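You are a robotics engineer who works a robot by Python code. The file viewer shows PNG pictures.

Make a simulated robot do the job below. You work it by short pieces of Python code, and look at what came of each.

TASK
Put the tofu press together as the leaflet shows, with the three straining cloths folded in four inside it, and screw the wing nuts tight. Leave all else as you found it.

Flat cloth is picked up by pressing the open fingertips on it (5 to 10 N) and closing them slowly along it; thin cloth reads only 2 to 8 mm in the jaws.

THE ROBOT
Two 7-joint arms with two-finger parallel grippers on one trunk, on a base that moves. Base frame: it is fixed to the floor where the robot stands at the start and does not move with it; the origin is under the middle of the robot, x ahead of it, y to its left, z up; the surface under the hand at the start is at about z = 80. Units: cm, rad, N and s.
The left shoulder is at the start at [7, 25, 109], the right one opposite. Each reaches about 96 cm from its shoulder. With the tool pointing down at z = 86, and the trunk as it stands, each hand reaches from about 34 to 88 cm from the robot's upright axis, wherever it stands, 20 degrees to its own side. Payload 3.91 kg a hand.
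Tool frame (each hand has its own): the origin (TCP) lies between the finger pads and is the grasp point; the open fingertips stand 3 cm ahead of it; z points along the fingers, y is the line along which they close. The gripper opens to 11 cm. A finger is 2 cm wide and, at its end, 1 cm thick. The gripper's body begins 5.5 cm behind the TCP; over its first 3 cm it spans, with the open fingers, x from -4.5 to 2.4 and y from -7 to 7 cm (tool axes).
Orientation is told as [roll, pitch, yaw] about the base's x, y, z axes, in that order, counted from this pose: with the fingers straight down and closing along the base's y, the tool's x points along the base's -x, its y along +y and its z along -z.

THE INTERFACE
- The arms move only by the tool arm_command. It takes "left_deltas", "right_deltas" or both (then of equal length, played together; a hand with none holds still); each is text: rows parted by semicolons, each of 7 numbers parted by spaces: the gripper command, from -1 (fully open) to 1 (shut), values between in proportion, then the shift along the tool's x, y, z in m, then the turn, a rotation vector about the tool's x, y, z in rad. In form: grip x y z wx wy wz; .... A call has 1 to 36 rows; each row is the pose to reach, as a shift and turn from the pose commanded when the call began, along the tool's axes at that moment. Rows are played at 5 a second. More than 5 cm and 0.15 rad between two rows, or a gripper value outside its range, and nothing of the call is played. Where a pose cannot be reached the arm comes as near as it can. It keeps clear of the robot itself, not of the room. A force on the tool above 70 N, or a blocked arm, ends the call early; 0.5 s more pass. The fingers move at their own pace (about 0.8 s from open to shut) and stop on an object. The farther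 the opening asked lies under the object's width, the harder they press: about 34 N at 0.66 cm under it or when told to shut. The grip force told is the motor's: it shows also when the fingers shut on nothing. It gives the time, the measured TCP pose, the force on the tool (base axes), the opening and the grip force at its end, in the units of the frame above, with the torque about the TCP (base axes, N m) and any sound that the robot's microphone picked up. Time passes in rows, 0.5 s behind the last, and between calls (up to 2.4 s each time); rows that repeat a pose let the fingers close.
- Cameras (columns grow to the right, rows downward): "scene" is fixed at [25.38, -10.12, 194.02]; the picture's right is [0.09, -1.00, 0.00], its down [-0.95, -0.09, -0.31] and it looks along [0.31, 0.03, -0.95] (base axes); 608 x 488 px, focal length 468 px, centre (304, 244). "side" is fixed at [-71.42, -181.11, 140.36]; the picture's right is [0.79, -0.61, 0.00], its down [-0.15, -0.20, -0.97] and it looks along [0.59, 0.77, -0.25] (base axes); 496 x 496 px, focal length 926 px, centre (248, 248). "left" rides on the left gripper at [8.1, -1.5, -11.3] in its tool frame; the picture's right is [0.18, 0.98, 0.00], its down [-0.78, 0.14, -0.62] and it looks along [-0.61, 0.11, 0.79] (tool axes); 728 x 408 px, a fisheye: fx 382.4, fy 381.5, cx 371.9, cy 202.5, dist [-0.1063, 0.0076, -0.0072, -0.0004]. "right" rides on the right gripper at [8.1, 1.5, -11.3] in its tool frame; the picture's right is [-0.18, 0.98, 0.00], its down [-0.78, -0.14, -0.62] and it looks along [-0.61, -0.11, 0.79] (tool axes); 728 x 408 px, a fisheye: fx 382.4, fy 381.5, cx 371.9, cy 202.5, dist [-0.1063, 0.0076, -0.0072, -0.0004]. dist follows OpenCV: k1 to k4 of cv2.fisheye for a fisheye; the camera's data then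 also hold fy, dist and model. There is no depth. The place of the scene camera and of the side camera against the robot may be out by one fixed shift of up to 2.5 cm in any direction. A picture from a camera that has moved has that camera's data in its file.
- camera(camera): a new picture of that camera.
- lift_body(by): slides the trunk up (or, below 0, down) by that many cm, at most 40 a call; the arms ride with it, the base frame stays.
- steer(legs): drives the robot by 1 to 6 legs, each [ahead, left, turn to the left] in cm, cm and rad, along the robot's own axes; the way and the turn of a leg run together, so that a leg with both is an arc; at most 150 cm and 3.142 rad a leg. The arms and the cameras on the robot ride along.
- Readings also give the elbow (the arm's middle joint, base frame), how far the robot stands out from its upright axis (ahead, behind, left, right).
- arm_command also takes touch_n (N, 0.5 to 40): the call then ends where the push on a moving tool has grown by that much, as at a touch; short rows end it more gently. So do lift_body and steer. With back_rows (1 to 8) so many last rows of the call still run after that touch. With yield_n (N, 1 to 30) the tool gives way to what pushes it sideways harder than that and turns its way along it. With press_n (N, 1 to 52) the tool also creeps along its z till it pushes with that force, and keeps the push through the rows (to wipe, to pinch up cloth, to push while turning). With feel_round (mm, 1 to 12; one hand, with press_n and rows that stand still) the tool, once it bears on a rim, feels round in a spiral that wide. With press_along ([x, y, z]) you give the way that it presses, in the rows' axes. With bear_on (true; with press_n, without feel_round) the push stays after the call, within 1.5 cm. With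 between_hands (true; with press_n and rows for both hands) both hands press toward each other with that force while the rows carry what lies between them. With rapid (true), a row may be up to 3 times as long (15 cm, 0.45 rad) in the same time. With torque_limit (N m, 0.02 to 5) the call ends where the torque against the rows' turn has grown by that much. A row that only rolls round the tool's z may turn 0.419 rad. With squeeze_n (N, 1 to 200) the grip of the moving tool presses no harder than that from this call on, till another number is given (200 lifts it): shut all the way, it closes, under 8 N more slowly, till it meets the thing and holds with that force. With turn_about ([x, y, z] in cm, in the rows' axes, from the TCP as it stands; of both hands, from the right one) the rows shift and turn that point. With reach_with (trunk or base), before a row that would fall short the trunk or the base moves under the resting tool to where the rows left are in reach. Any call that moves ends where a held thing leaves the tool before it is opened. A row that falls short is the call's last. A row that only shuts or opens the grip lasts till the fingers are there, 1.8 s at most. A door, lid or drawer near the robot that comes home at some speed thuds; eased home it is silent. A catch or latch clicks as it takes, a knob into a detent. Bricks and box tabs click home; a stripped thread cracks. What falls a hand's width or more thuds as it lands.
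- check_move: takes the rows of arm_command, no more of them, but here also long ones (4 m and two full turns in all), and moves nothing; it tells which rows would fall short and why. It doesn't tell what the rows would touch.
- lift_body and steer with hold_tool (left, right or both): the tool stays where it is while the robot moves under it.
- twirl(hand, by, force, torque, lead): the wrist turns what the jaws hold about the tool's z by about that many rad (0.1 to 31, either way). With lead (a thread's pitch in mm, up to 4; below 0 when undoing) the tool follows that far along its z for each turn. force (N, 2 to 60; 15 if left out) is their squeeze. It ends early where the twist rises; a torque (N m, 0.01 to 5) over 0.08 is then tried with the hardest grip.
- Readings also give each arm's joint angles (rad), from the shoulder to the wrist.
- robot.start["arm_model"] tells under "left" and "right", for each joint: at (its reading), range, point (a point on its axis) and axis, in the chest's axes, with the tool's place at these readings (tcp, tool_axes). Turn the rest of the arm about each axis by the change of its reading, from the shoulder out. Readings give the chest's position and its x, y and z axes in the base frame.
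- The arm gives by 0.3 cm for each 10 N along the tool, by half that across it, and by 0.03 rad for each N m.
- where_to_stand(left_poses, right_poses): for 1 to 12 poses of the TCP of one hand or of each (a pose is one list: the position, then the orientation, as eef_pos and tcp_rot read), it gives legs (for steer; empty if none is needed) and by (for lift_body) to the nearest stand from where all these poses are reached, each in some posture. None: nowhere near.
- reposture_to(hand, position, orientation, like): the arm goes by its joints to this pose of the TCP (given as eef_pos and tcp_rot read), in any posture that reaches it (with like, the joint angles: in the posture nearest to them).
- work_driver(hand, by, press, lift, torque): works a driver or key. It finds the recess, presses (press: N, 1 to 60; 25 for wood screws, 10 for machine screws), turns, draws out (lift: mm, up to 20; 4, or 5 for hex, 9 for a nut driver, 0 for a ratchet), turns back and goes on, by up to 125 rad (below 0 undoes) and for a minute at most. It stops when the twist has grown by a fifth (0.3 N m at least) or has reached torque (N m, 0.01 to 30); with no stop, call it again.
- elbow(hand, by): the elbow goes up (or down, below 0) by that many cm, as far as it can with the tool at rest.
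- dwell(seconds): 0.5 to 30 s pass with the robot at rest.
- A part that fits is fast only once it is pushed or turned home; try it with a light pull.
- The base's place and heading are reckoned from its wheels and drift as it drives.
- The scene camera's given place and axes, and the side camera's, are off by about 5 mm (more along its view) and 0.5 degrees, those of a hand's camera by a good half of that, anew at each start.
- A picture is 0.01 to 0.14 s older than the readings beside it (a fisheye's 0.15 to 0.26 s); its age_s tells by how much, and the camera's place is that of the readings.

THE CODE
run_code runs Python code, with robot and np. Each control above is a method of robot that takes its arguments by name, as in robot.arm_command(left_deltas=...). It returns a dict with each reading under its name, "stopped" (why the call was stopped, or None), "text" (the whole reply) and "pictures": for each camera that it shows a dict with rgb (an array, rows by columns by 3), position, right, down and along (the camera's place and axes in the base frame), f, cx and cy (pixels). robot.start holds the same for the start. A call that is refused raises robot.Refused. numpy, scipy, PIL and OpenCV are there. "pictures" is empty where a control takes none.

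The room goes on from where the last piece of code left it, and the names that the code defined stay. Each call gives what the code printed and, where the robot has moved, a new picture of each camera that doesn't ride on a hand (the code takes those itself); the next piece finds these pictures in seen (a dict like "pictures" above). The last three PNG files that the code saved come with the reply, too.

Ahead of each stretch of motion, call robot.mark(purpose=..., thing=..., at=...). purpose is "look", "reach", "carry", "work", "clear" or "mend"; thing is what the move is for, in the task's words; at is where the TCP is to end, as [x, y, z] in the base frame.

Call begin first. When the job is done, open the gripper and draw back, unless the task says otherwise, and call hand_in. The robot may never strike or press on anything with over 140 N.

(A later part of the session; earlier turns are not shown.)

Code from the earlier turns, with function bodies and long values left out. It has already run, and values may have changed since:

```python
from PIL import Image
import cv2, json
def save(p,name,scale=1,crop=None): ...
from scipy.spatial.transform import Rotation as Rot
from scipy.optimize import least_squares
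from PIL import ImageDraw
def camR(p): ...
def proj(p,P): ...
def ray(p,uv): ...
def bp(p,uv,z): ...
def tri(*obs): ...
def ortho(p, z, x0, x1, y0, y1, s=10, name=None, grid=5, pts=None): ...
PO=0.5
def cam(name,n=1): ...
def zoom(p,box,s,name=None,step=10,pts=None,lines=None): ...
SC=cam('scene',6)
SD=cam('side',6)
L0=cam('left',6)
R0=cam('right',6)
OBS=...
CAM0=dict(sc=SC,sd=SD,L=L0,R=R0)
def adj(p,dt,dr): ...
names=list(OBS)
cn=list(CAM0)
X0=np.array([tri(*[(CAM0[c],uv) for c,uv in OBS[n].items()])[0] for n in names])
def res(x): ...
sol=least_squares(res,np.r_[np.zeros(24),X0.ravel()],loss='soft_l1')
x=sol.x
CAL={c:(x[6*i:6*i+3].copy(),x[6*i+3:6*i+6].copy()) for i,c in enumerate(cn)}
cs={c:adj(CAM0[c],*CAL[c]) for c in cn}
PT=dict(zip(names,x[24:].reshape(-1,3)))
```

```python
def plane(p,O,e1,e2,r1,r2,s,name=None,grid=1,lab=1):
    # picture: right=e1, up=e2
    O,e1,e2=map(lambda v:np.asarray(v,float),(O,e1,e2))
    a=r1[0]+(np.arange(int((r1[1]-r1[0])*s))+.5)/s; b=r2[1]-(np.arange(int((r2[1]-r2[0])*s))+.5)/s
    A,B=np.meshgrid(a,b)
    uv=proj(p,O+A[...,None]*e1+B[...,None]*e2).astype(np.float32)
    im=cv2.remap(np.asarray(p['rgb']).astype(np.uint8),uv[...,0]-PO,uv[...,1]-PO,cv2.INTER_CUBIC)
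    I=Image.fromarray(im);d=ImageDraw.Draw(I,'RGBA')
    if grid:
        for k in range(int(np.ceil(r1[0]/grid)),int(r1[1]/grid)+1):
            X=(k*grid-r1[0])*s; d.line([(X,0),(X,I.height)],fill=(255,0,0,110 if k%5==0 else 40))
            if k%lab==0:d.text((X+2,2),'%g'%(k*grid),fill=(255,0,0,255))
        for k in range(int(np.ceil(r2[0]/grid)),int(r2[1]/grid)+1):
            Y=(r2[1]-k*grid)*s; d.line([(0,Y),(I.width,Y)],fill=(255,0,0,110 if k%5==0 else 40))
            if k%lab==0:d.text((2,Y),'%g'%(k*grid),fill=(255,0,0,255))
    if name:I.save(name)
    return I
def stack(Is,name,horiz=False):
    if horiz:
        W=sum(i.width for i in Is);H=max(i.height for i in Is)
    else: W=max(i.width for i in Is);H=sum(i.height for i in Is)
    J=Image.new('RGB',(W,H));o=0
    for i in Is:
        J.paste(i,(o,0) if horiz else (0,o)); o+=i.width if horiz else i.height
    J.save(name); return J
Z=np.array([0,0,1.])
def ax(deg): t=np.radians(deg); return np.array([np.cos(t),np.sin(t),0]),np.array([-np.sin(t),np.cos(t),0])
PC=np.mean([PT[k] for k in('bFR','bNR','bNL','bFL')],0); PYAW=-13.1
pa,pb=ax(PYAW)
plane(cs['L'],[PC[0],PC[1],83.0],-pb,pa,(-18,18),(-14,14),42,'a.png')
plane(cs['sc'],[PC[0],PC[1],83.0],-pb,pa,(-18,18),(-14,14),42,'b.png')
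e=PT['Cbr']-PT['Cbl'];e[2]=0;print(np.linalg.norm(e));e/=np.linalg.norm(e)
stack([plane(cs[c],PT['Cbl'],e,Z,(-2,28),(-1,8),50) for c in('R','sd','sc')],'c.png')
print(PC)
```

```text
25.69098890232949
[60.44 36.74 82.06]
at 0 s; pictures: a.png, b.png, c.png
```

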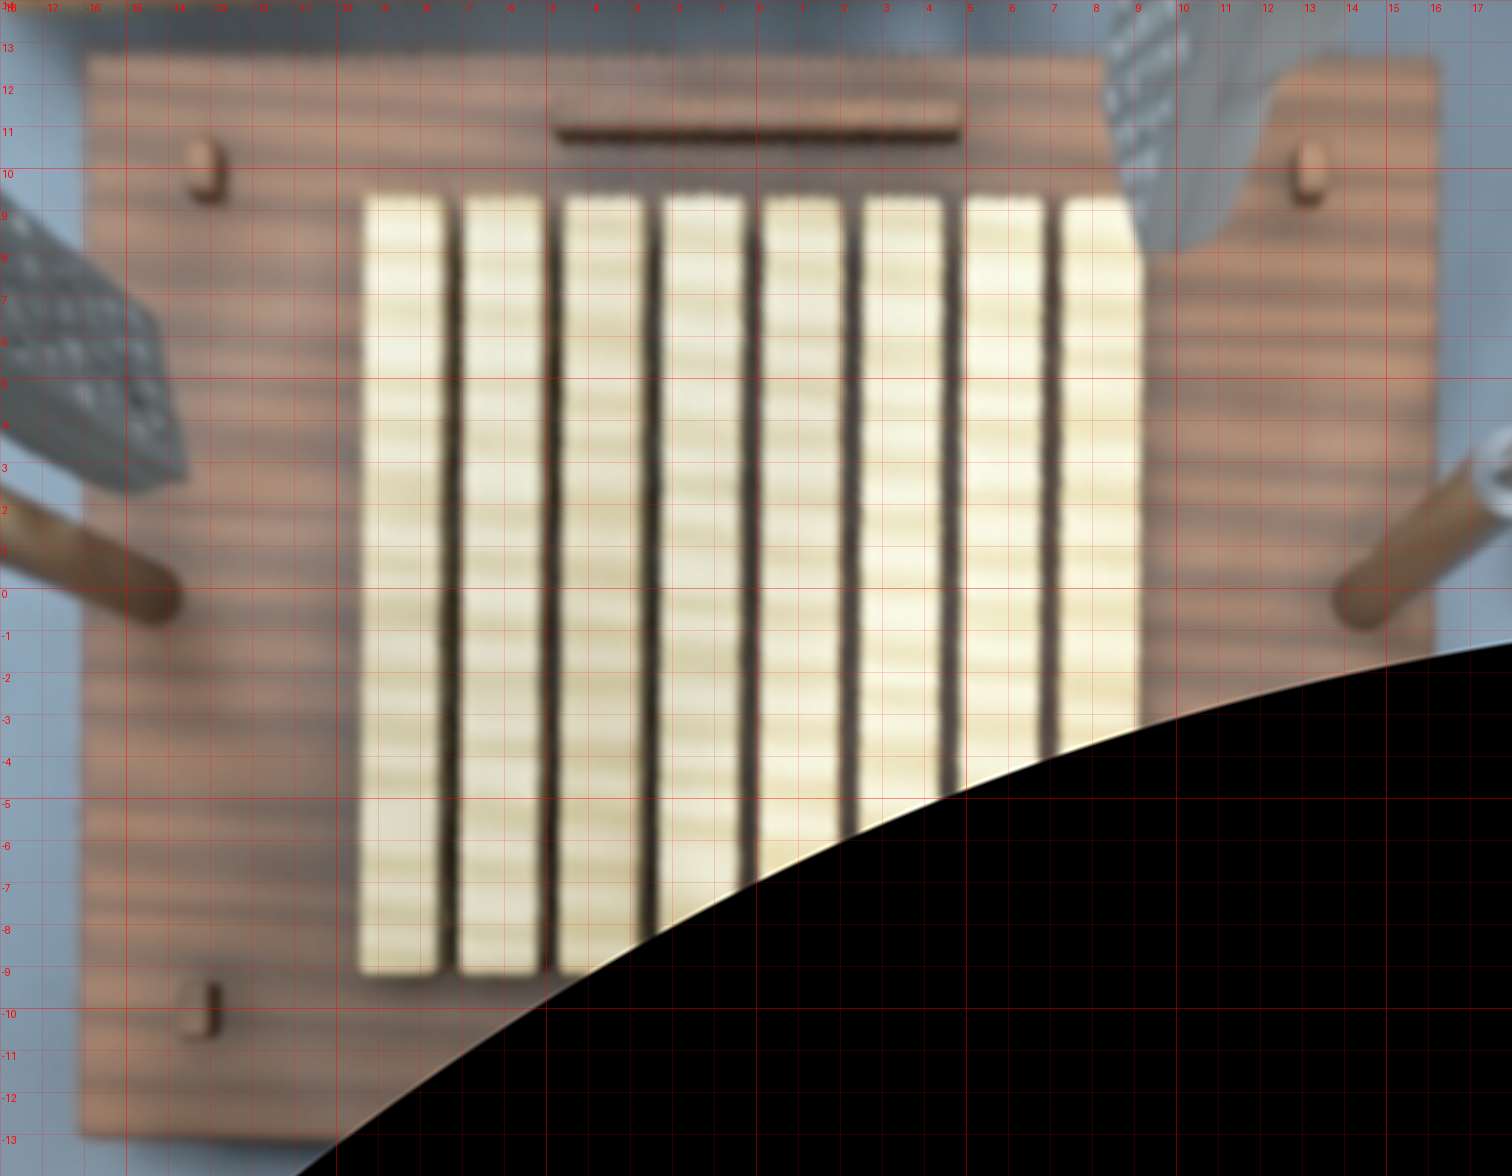

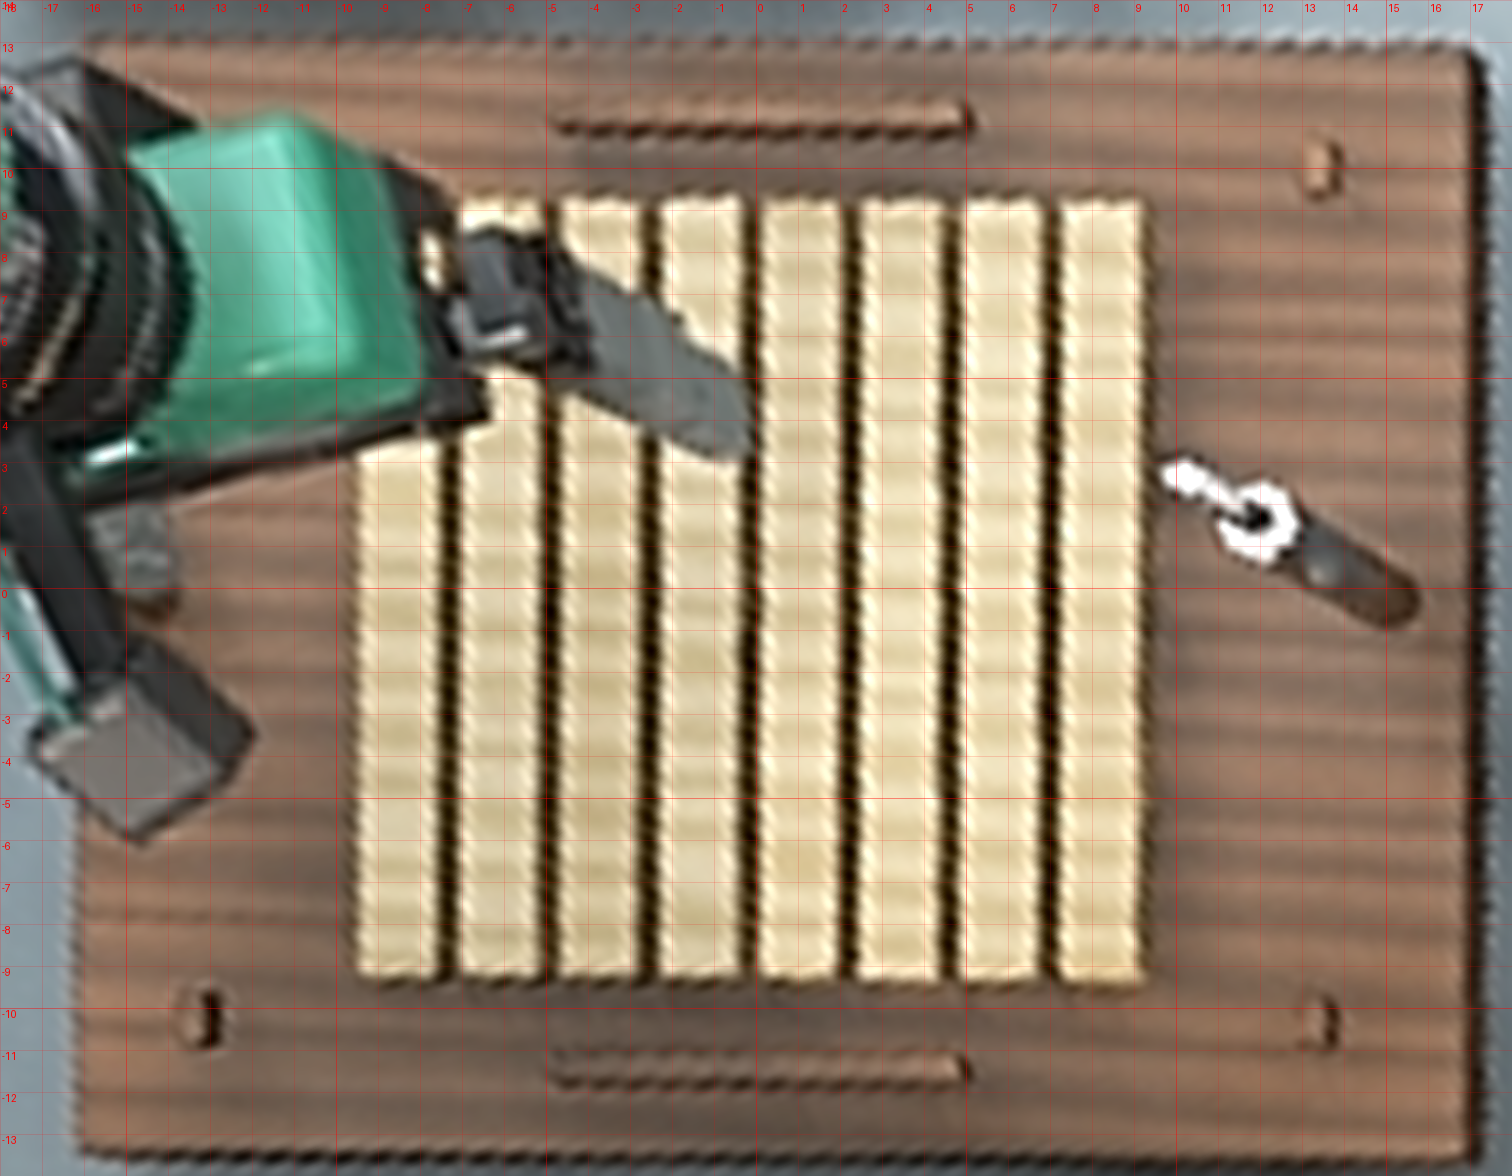

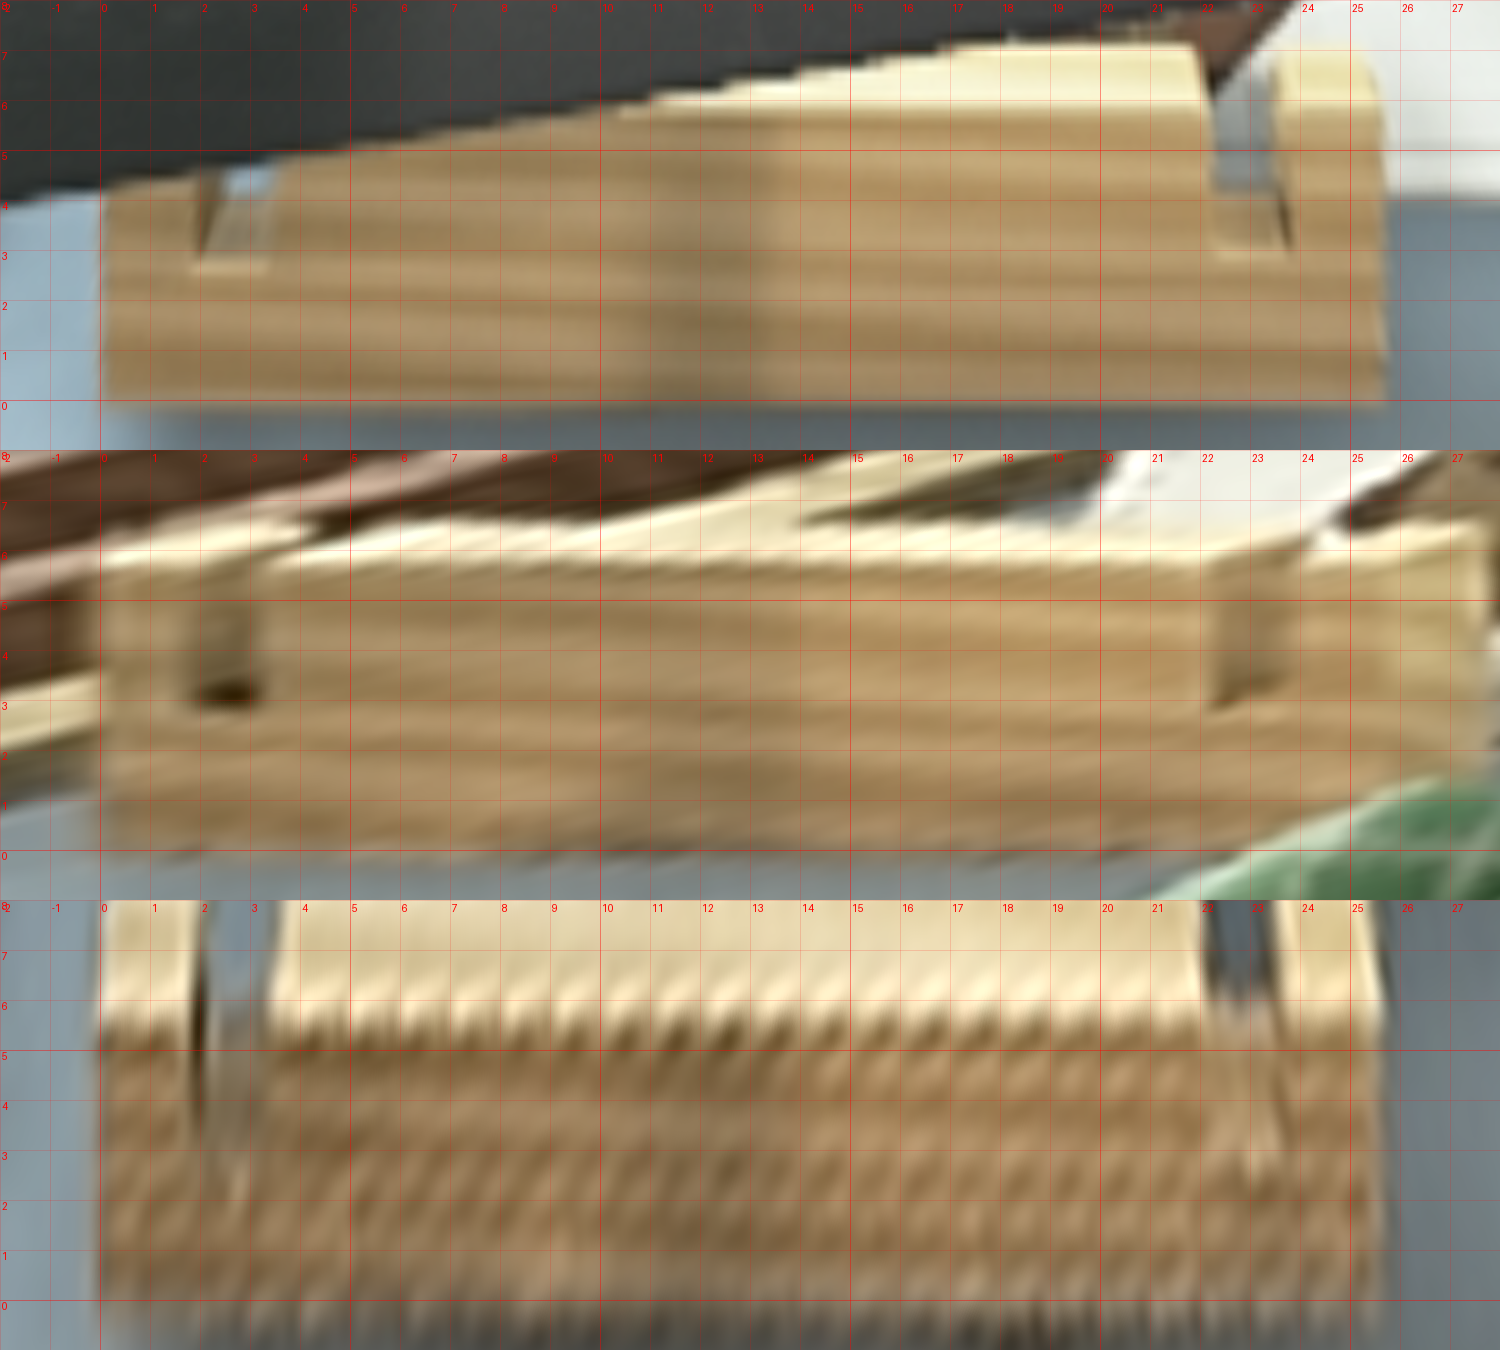

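```python
TZ=80.3
a=ortho(cs['sc'],TZ+5.8,72,90,18,56,40,'a.png',1)
b=ortho(cs['sc'],TZ+5.8,34,46,-9,22,45,'b.png',1)
c=ortho(cs['sc'],TZ+5.8,64,76,-33,-2,45,'c.png',1)
stack([Image.open('a.png'),Image.open('b.png'),Image.open('c.png')],'a.png')
# leaflet
LF={'TL':((362.2,95.0),(360.3,155.8)),'TR':((554.3,138.8),(474.8,183.0)),'BR':((496.8,242.0),(411.8,313.8))}
for k,(u,v) in LF.items(): PT['lf'+k],e=tri((cs['sc'],u),(cs['sd'],v)); print(k,PT['lf'+k],e)
e1=PT['lfTR']-PT['lfTL'];W=np.linalg.norm(e1);e1/=W;e2=PT['lfTR']-PT['lfBR'];H=np.linalg.norm(e2);e2/=H
O=PT['lfBR']-W*e1;print(W,H,O,e1,e2)
plane(cs['sc'],O,e1,e2,(-1,W+1),(-1,H+1),36,'b.png',0)
plane(cs['sd'],O,e1,e2,(-1,W+1),(-1,H+1),36,'c.png',0)
```

```text
TL [ 88.46 -18.43 106.76] [0.08, 0.08]
TR [ 81.1  -59.73 106.63] [0.03, 0.03]
BR [ 66.28 -57.15  80.52] [0.1, 0.1]
41.950754683608466 30.13355371427782 [ 73.64 -15.85  80.66] [-0.18 -0.98 -0.  ] [ 0.49 -0.09  0.87]
at 0 s; pictures: a.png, b.png, c.png
```

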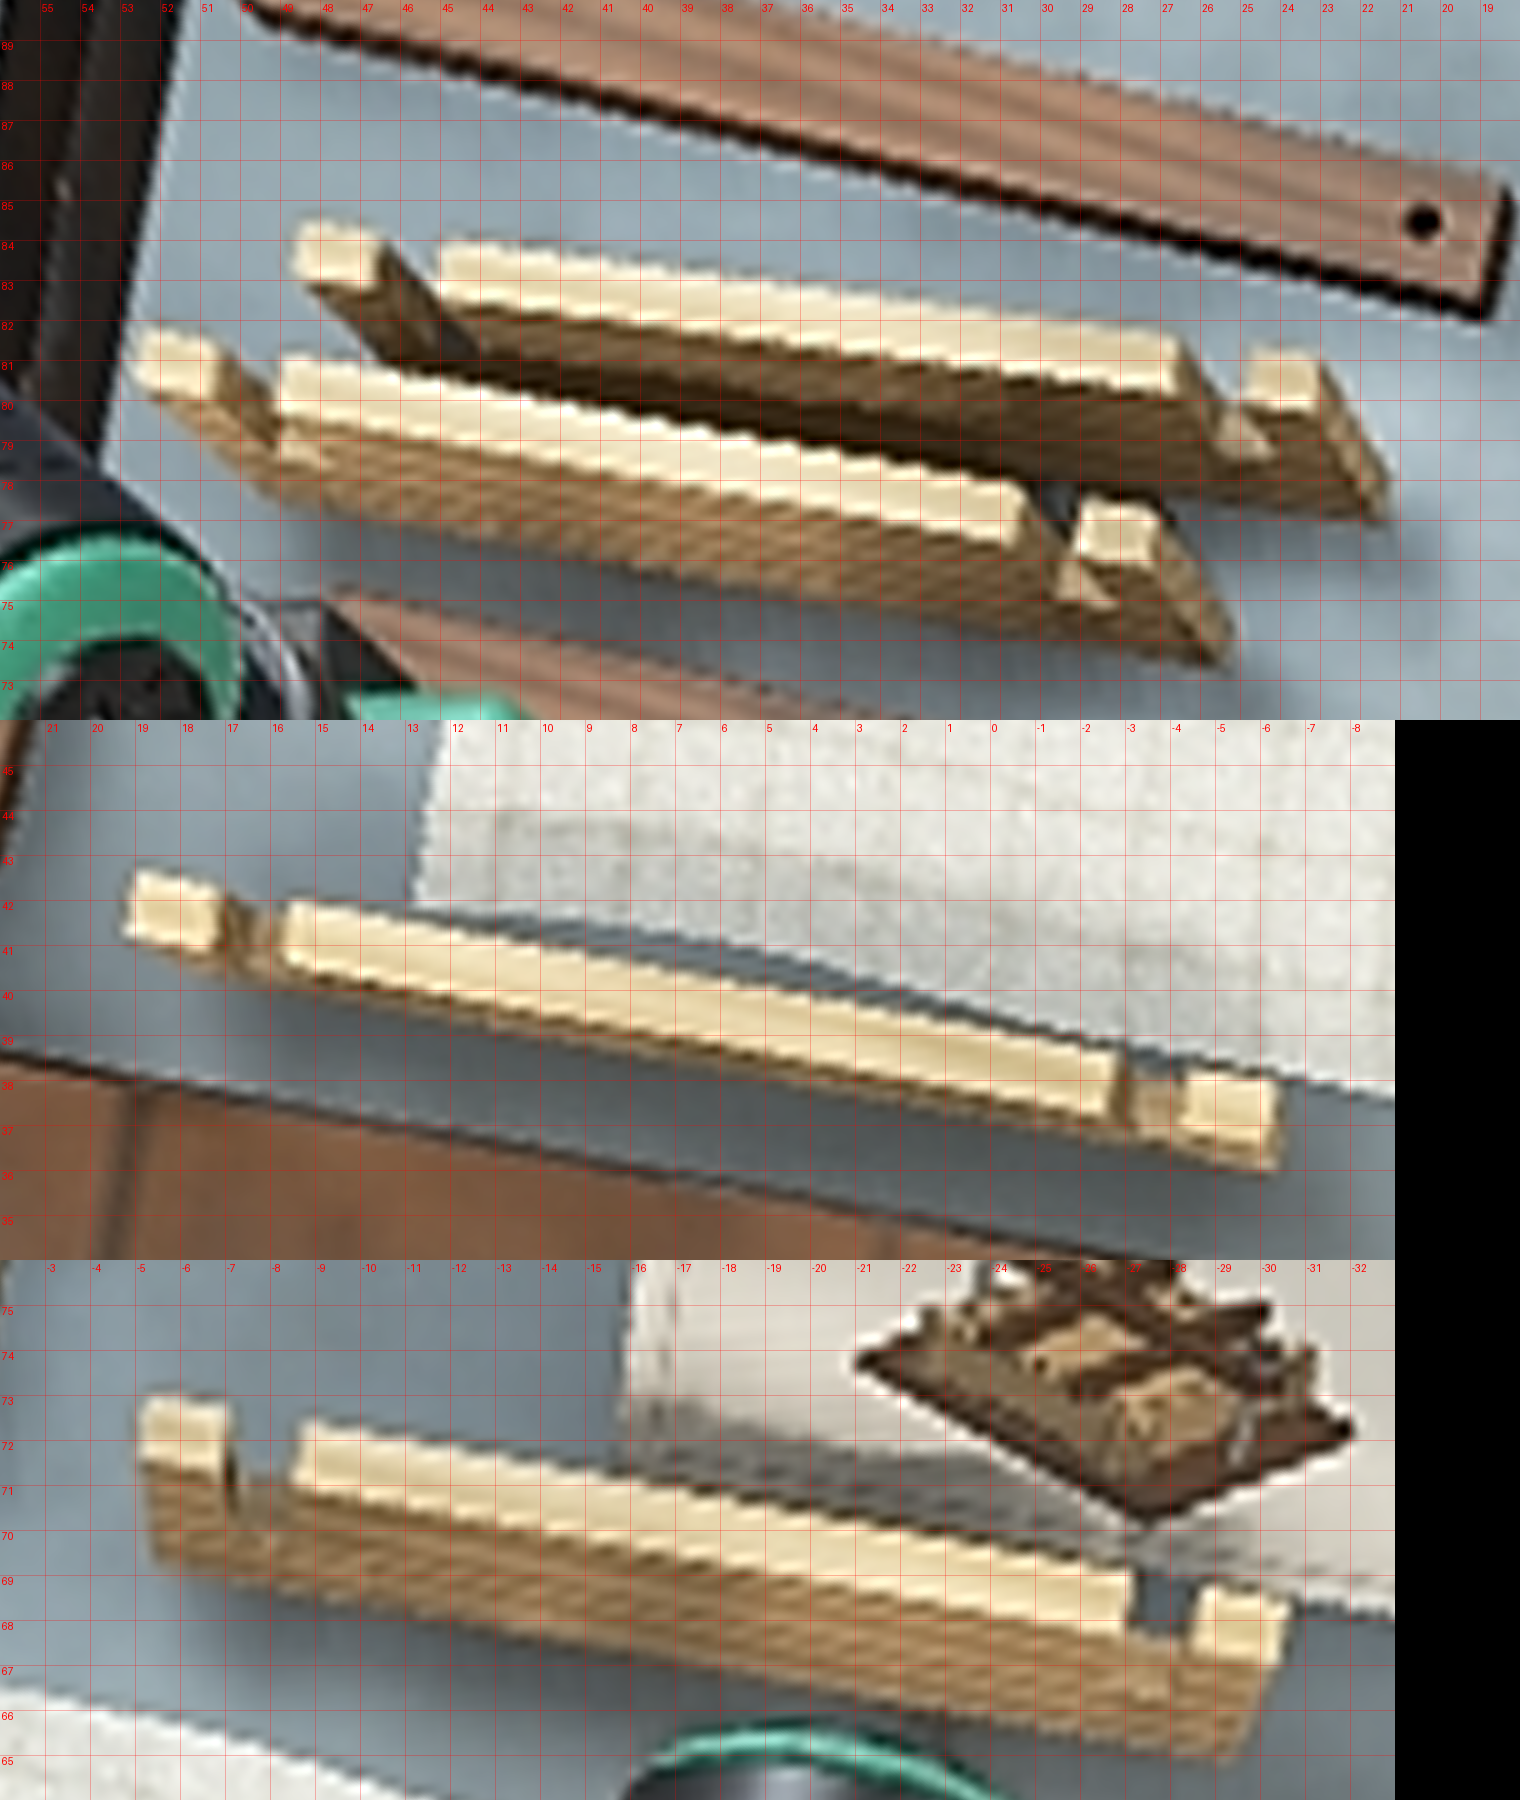

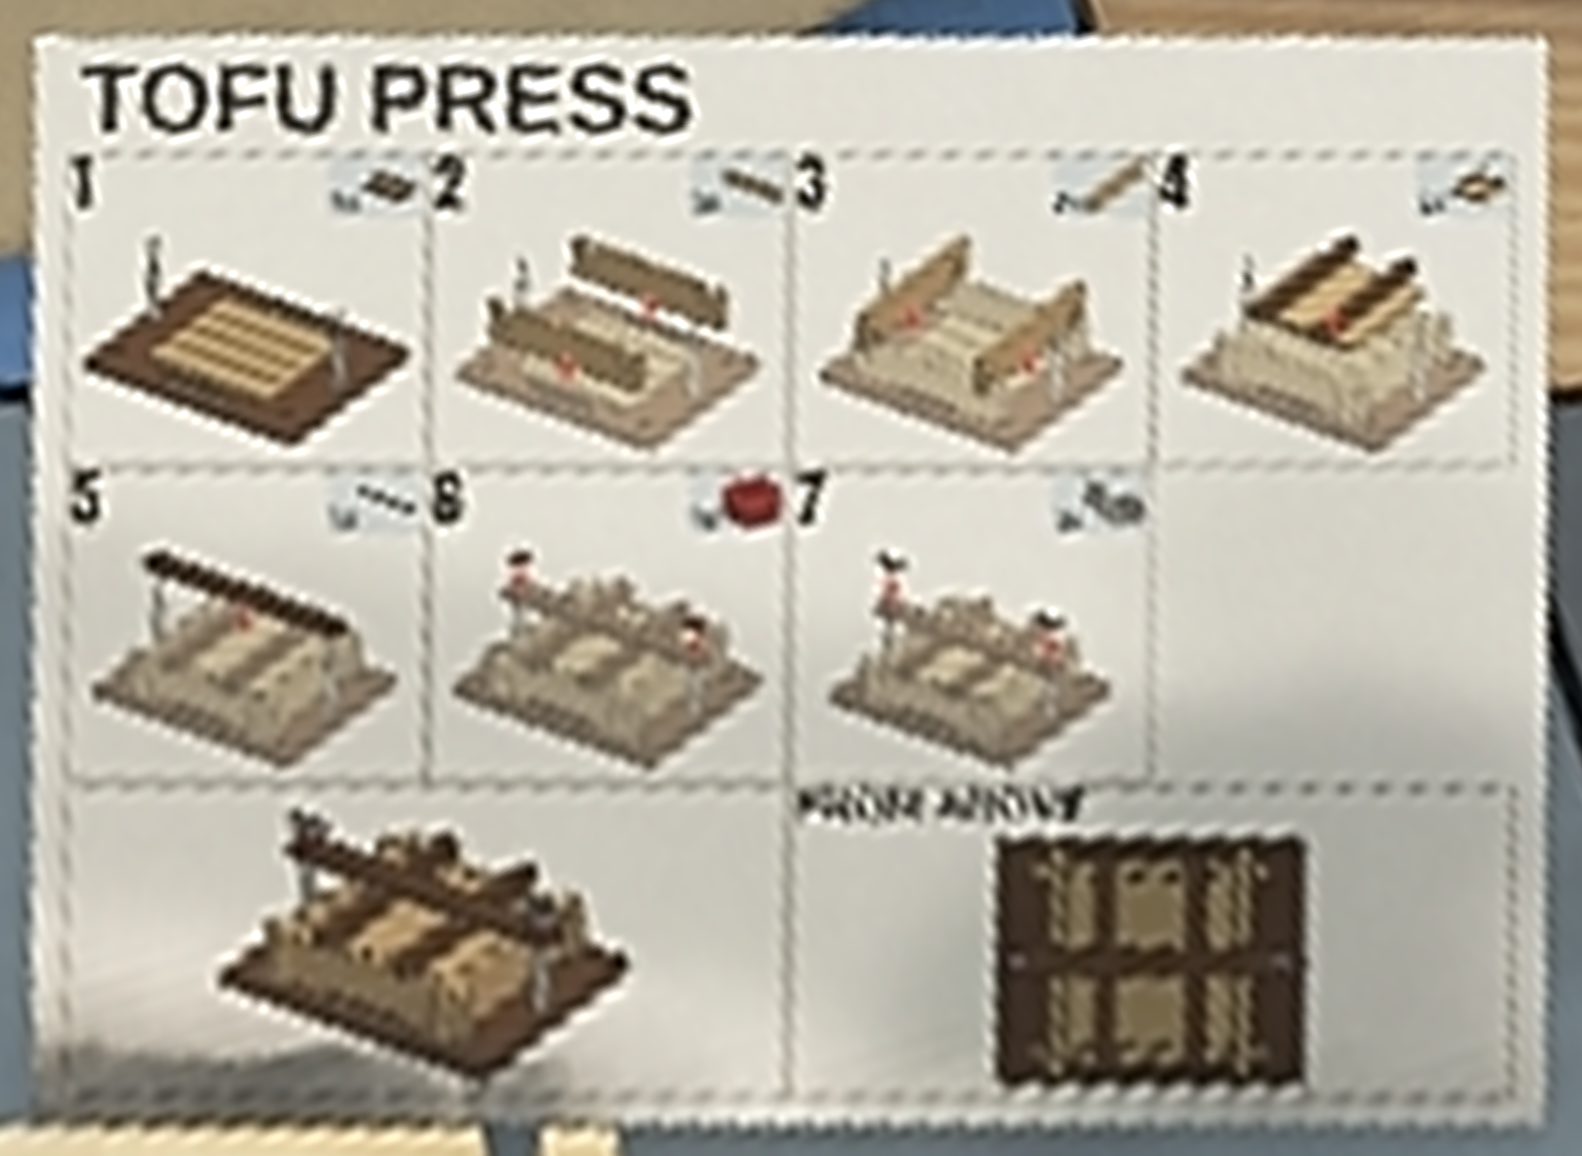

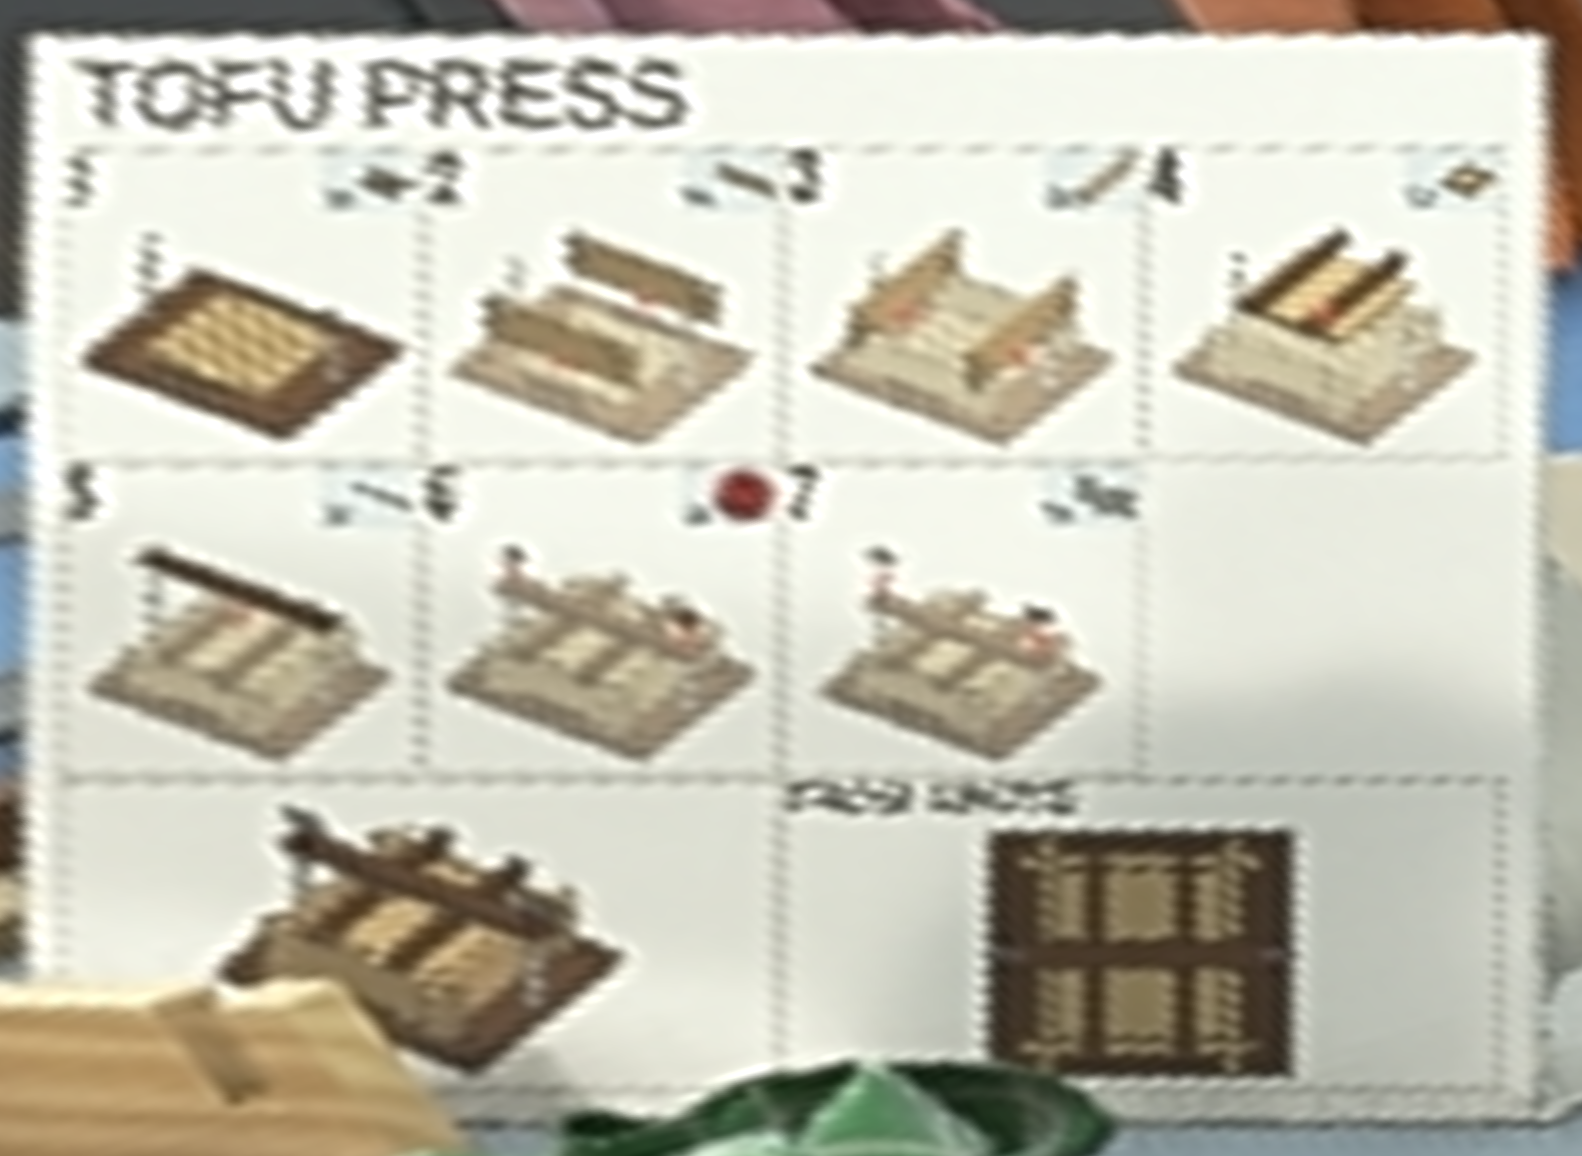

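```python
R0m=np.diag([-1.,1,-1])
def RM(rpy): return Rot.from_euler('xyz',rpy).as_matrix()@R0m
def RPY(R): return Rot.from_matrix(R@R0m).as_euler('xyz')
ST=dict(robot.start)
def pose(h,st=None):
    st=st or ST
    return np.array(st[h+'_eef_pos'],float),RM(st[h+'_tcp_rot'])
Is=[]
for h,p in(('left',L0),('right',R0)):
    P,R=pose(h)
    Is.append(plane(p,P+R[:,0]*1.0,R[:,1],R[:,2],(-9,9),(-6,4),70))
stack(Is,'a.png')
AM=robot.start['arm_model']
def chest(st=None):
    st=st or ST
    return np.array(st['chest position'],float),np.array(st['chest axes'],float).T
def fk(h,q,ch=None):
    m=AM[h];R=np.eye(3);t=np.zeros(3);pts=[];axs=[]
    for i in range(7):
        a=np.array(m['axis'][i]);a=a/np.linalg.norm(a);p=np.array(m['point'][i])
        pts.append(R@p+t);axs.append(R@a)
        Ri=Rot.from_rotvec(a*(q[i]-m['at'][i])).as_matrix()
        t=t+R@(p-Ri@p);R=R@Ri
    P=R@np.array(m['tcp'])+t;Rt=R@np.array(m['tool_axes']).T
    c,C=ch or chest()
    return C@P+c,C@Rt,np.array(pts)@C.T+c,np.array(axs)@C.T
for h in('left','right'):
    P,R,pts,_=fk(h,ST[h+'_joint angles']);print(P,RPY(R),pts)
print(robot.where_to_stand(left_poses=[[82.1,35.8,86.5,0,0,np.radians(-97.3)],[78.7,39.8,86.5,0,0,np.radians(-100)],[50.5,39,88,0,0,np.radians(-103)]],right_poses=[[39.6,6.4,86,0,0,np.radians(80)],[70,-17.8,86,0,0,np.radians(80)]])['text'])
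print(robot.where_to_stand(left_poses=[[90.4,36,83.5,0,0,np.radians(-103)],[84,5,85,0,0,np.radians(-10)],[63.7,51.2,97,0,0,0]],right_poses=[[92.2,-8.1,83.5,0,0,0],[57,22.5,97,0,0,0],[44.5,-42.7,83.5,0,0,0]])['text'])
```

```text
[ 58.73  35.82 101.96] [-0.01 -0.   -0.01] [[  7.01  17.42 108.98]
 [  7.01  24.98 108.97]
 [ 13.2   35.12 110.69]
 [ 29.27  57.72 115.02]
 [ 39.5   51.81 117.14]
 [ 58.64  35.92 120.96]
 [ 58.66  35.9  115.46]]
[ 46.86 -17.06 103.18] [ 0.    0.   -0.01] [[  7.01 -17.46 108.97]
 [  7.01 -25.02 108.98]
 [ 15.14 -33.53 111.32]
 [ 35.43 -52.   117.28]
 [ 40.33 -41.22 119.23]
 [ 46.87 -17.1  122.18]
 [ 46.87 -17.09 116.68]]
legs: [[15.0, 0.0, 0.0]]
by: 0.0
legs: [[22.5, 7.5, 0.0]]
by: 0.0
at 0 s; pictures: scene, side, a.png
```

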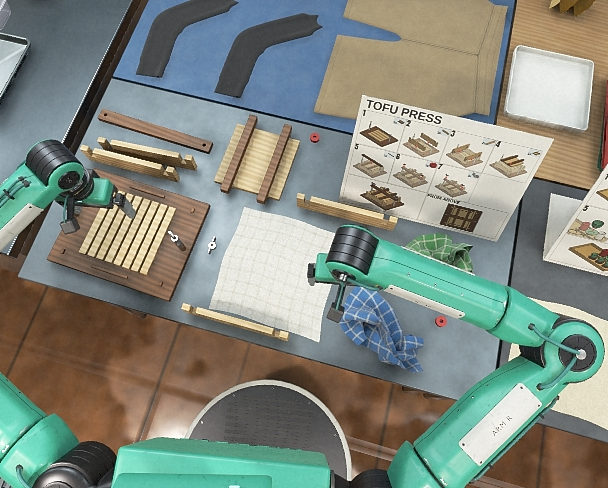

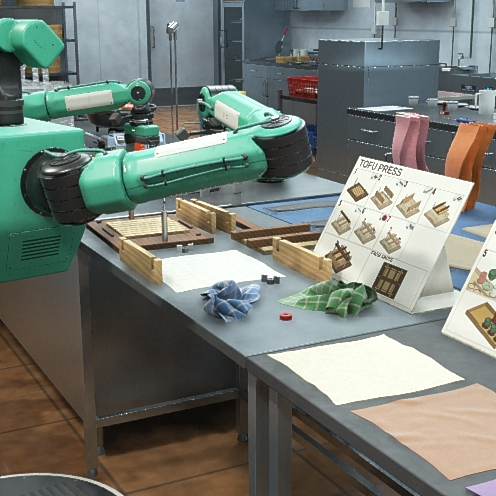

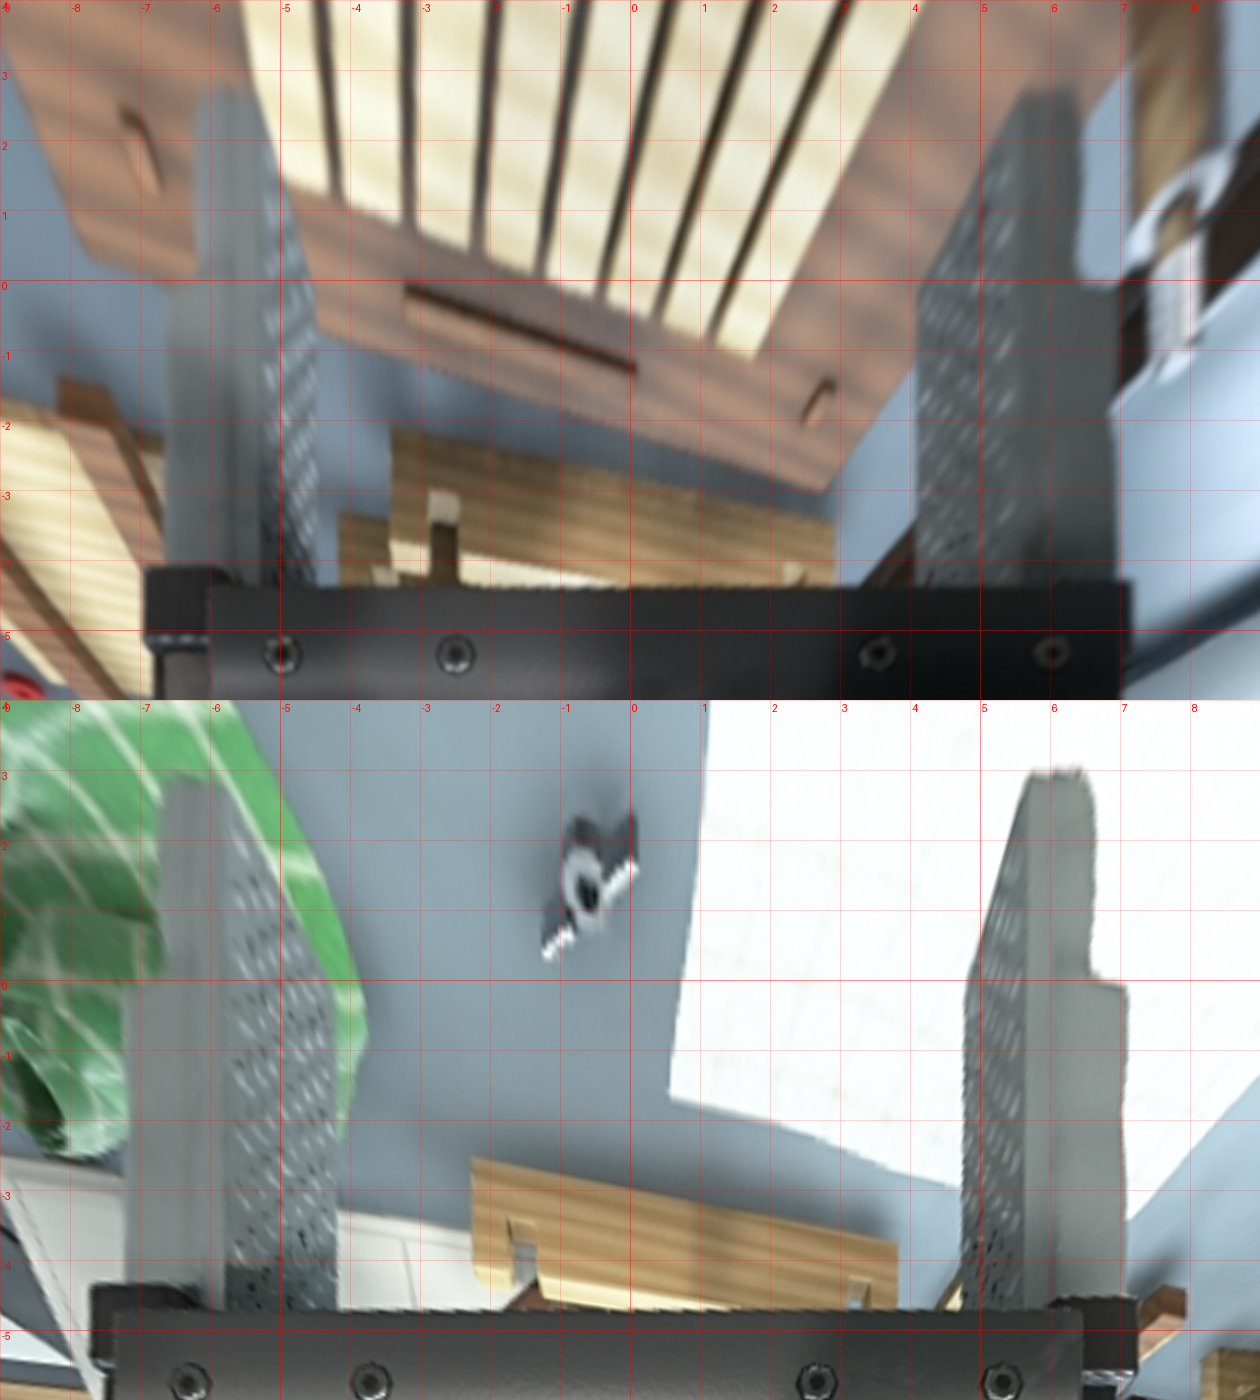

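```python
def boxl(c,e1,e2,e3,h):
    c=np.asarray(c,float);E=[np.asarray(e1)*h[0],np.asarray(e2)*h[1],np.asarray(e3)*h[2]];L=[]
    for i in range(3):
        j,k=(i+1)%3,(i+2)%3
        for s in(-1,1):
            for t in(-1,1): L.append((c+s*E[j]+t*E[k]-E[i],c+s*E[j]+t*E[k]+E[i]))
    return L
print(tri((cs['sc'],(329,455)),(cs['sd'],(84,130))))
for uv in[(19,276),(180,323),(345,370),(496,412)]: print(bp(cs['sc'],uv,TZ))
zoom(cs['sd'],(0,80,330,496),3,'a.png',20,lines=boxl([0,0,95],[1,0,0],[0,1,0],Z,[15,17,20]))
zoom(cs['sc'],(0,280,608,488),2.5,'b.png',20,lines=boxl([0,0,95],[1,0,0],[0,1,0],Z,[15,17,20]))
print(bp(cs['sc'],(145,316),0),bp(cs['sc'],(405,390),0),bp(cs['sc'],(430,397),0),bp(cs['sd'],(92,475),0),bp(cs['sd'],(243,440),0))
```

```text
(array([ 15.84, -15.28, 118.61]), [0.73, 0.73])
[46.77 62.92 80.3 ]
[38.64 20.52 80.3 ]
[ 31.09 -20.23  80.3 ]
[ 24.8  -55.41  80.3 ]
[50.04 57.88  0.  ] [ 30.01 -50.67   0.  ] [ 28.23 -60.57   0.  ] [50.94 59.64  0.  ] [103.29  49.72   0.  ]
at 0 s; pictures: a.png, b.png
```

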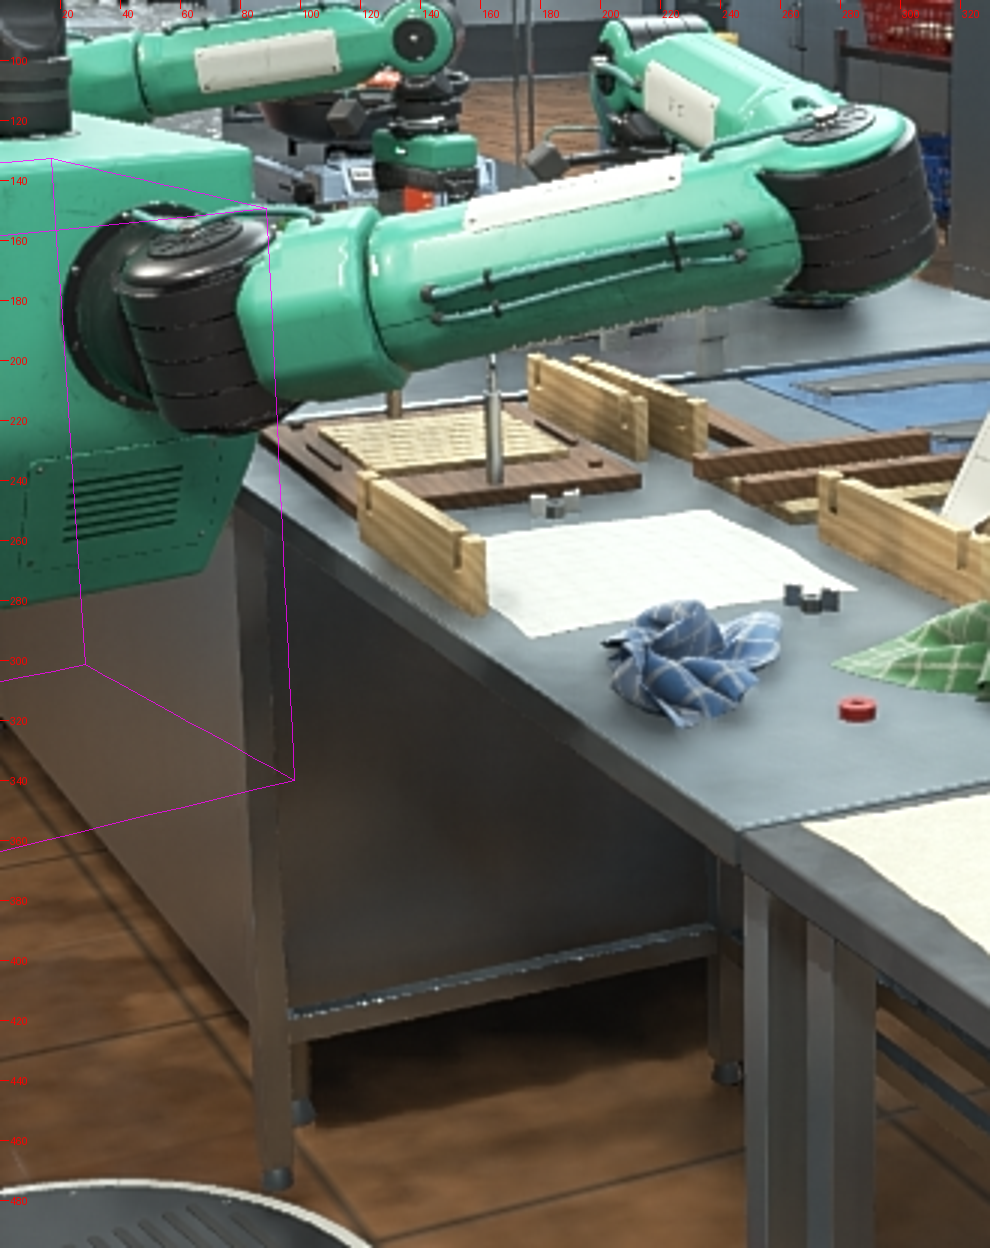

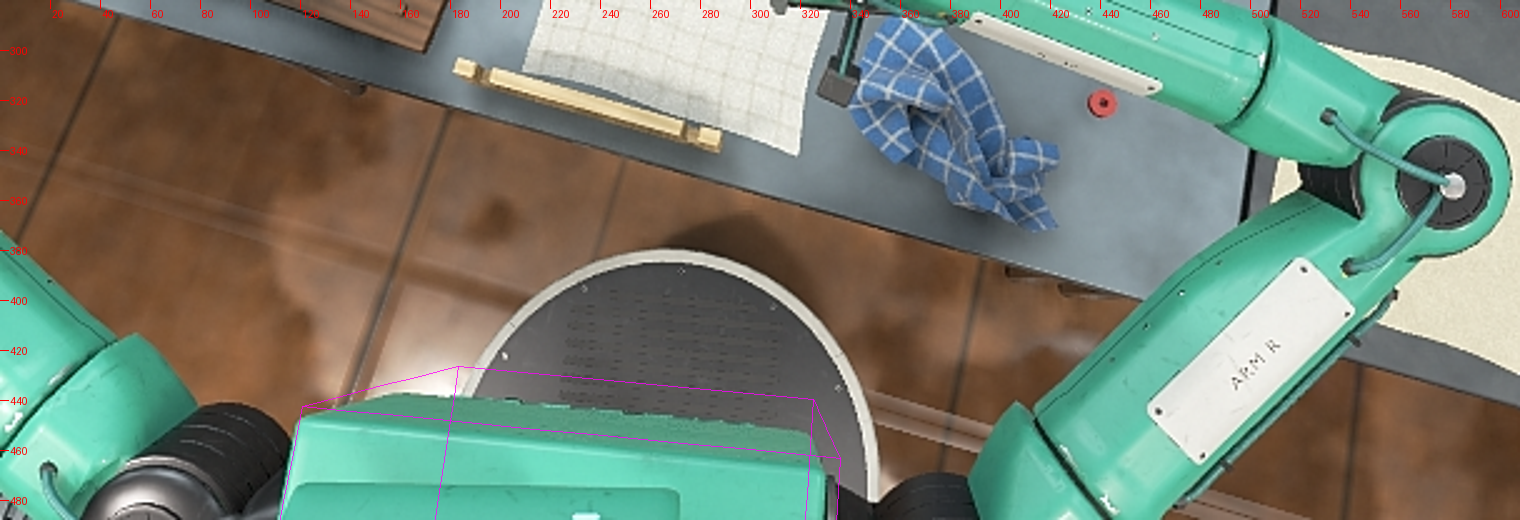

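```python
from scipy.spatial.transform import Slerp
GRIP={'left':-1.,'right':-1.}
def gw(w): return float(np.clip(1-2*w/11.,-1,1))
def Rd(yaw,pitch=0,roll=0): return RM(np.radians([roll,pitch,yaw]))
def RV(axis,deg): a=np.asarray(axis,float); return Rot.from_rotvec(a/np.linalg.norm(a)*np.radians(deg)).as_matrix()
def K(p=None,R=None,w=None,n=None,v=None): return dict(p=p,R=R,w=w,n=n,v=v)
def plan(h,keys,v=3.6,wr=0.125,sm=2,start=None):
    P,R=start[:2] if start else pose(h); g=start[2] if start else GRIP[h]
    Ps=[P];Rs=[R];Gs=[g];T=[0.]
    for k in keys:
        p=Ps[-1] if k['p'] is None else np.asarray(k['p'],float); r=Rs[-1] if k['R'] is None else k['R']
        d=k['n'] or max(np.linalg.norm(p-Ps[-1])/(k['v'] or v),Rot.from_matrix(Rs[-1].T@r).magnitude()/wr,0.5)
        Ps.append(p);Rs.append(r);Gs.append(Gs[-1] if k['w'] is None else gw(k['w']));T.append(T[-1]+d)
    T=np.array(T);n=int(np.ceil(T[-1]-1e-6));T*=n/T[-1];S=Slerp(T,Rot.from_matrix(np.array(Rs)));Ps=np.array(Ps)
    out=[]
    for i in range(1,n+sm+1):
        t=np.clip(i-np.linspace(0,sm,11),0,T[-1])
        p=np.array([np.interp(t,T,Ps[:,j]).mean() for j in range(3)])
        out.append((p,S(t).mean().as_matrix(),float(np.interp(t,T,Gs).mean())))
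    return out
def txt(rows,P,R):
    return ';'.join(' '.join('%.5f'%x for x in [np.clip(g,-1,1),*(R.T@(p-P)/100),*Rot.from_matrix(R.T@r).as_rotvec()]) for p,r,g in rows)
def upd(o):
    for k,v in o.items():
        if k not in('pictures',): ST[k]=v
def rep(hs=('left','right')):
    for h in hs: print(h,'p',np.array(ST[h+'_eef_pos']),'rpy',np.degrees(ST[h+'_tcp_rot']).round(1),'F',ST[h+'_force'],'T',ST[h+'_torque'],'w',ST[h+'_width'],'gf',ST[h+'_grip_force'],'q',np.array(ST[h+'_joint angles']))
CMD={}
LAST=None
def run(left=None,right=None,base=None,quiet=False,**kw):
    global LAST
    D={h:list(r) for h,r in(('left',left),('right',right)) if r}
    n=max(len(r) for r in D.values())
    for h in D: D[h]+=[D[h][-1]]*(n-len(D[h]))
    B={h:(base or {}).get(h) or pose(h) for h in D}
    nc=int(np.ceil(n/36));L=int(np.ceil(n/nc))
    for i in range(0,n,L):
        a={h+'_deltas':txt(D[h][i:i+L],*B[h][:2]) for h in D}
        o=robot.arm_command(**a,**kw);upd(o);LAST=o
        for h in D: B[h]=D[h][min(i+L,n)-1];GRIP[h]=B[h][2];CMD[h]=B[h]
        if o['stopped']:
            print('STOPPED:',o['stopped'])
            for h in D: CMD[h]=(*pose(h),GRIP[h])
            break
    extra=[l for l in o['text'].split('\n') if not l.startswith(('left_','right_','time','trunk travel','robot x','stands out','chest','at '))]
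    if extra and not quiet: print(extra)
    if not quiet: print('t',ST['time'],'rows',n);rep(D)
    return o
def chk(left=None,right=None):
    a={}
    for h,r in(('left',left),('right',right)):
        if r:
            r=[x if len(x)==3 else (*x,GRIP[h]) for x in r]; r=[(np.asarray(x[0],float),x[1],x[2]) for x in r]
            a[h+'_deltas']=txt(r,*pose(h))
    print(robot.check_move(**a)['text'])
chk(left=[([78.7,39.85,96],Rd(-100)),([78.7,39.85,86.5],Rd(-100)),([82.1,35.8,96],Rd(-97)),([82.1,35.8,86.5],Rd(-97))])
chk(left=[([78.7,39.85,96],Rd(80)),([78.7,39.85,86.5],Rd(80)),([82.1,35.8,96],Rd(83)),([82.1,35.8,86.5],Rd(83))])
chk(right=[([39.6,6.4,96],Rd(80)),([39.6,6.4,86.5],Rd(80)),([70,-17.8,96],Rd(80)),([70,-17.8,86.5],Rd(80))])
chk(right=[([39.6,6.4,96],Rd(-100)),([39.6,6.4,86.5],Rd(-100)),([70,-17.8,96],Rd(-100)),([70,-17.8,86.5],Rd(-100))])
```

```text
every row is in reach
every row is in reach
right hand would fall short: row 3, 4 (row 3: joint 7 at its end (1 is at the shoulder); short by 27.9 cm and 0.0 rad; another posture of the arm reaches the last pose; with reach_with the robot looks for a place from which the rows are in reach)
every row is in reach
at 0 s; pictures: scene, side
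```

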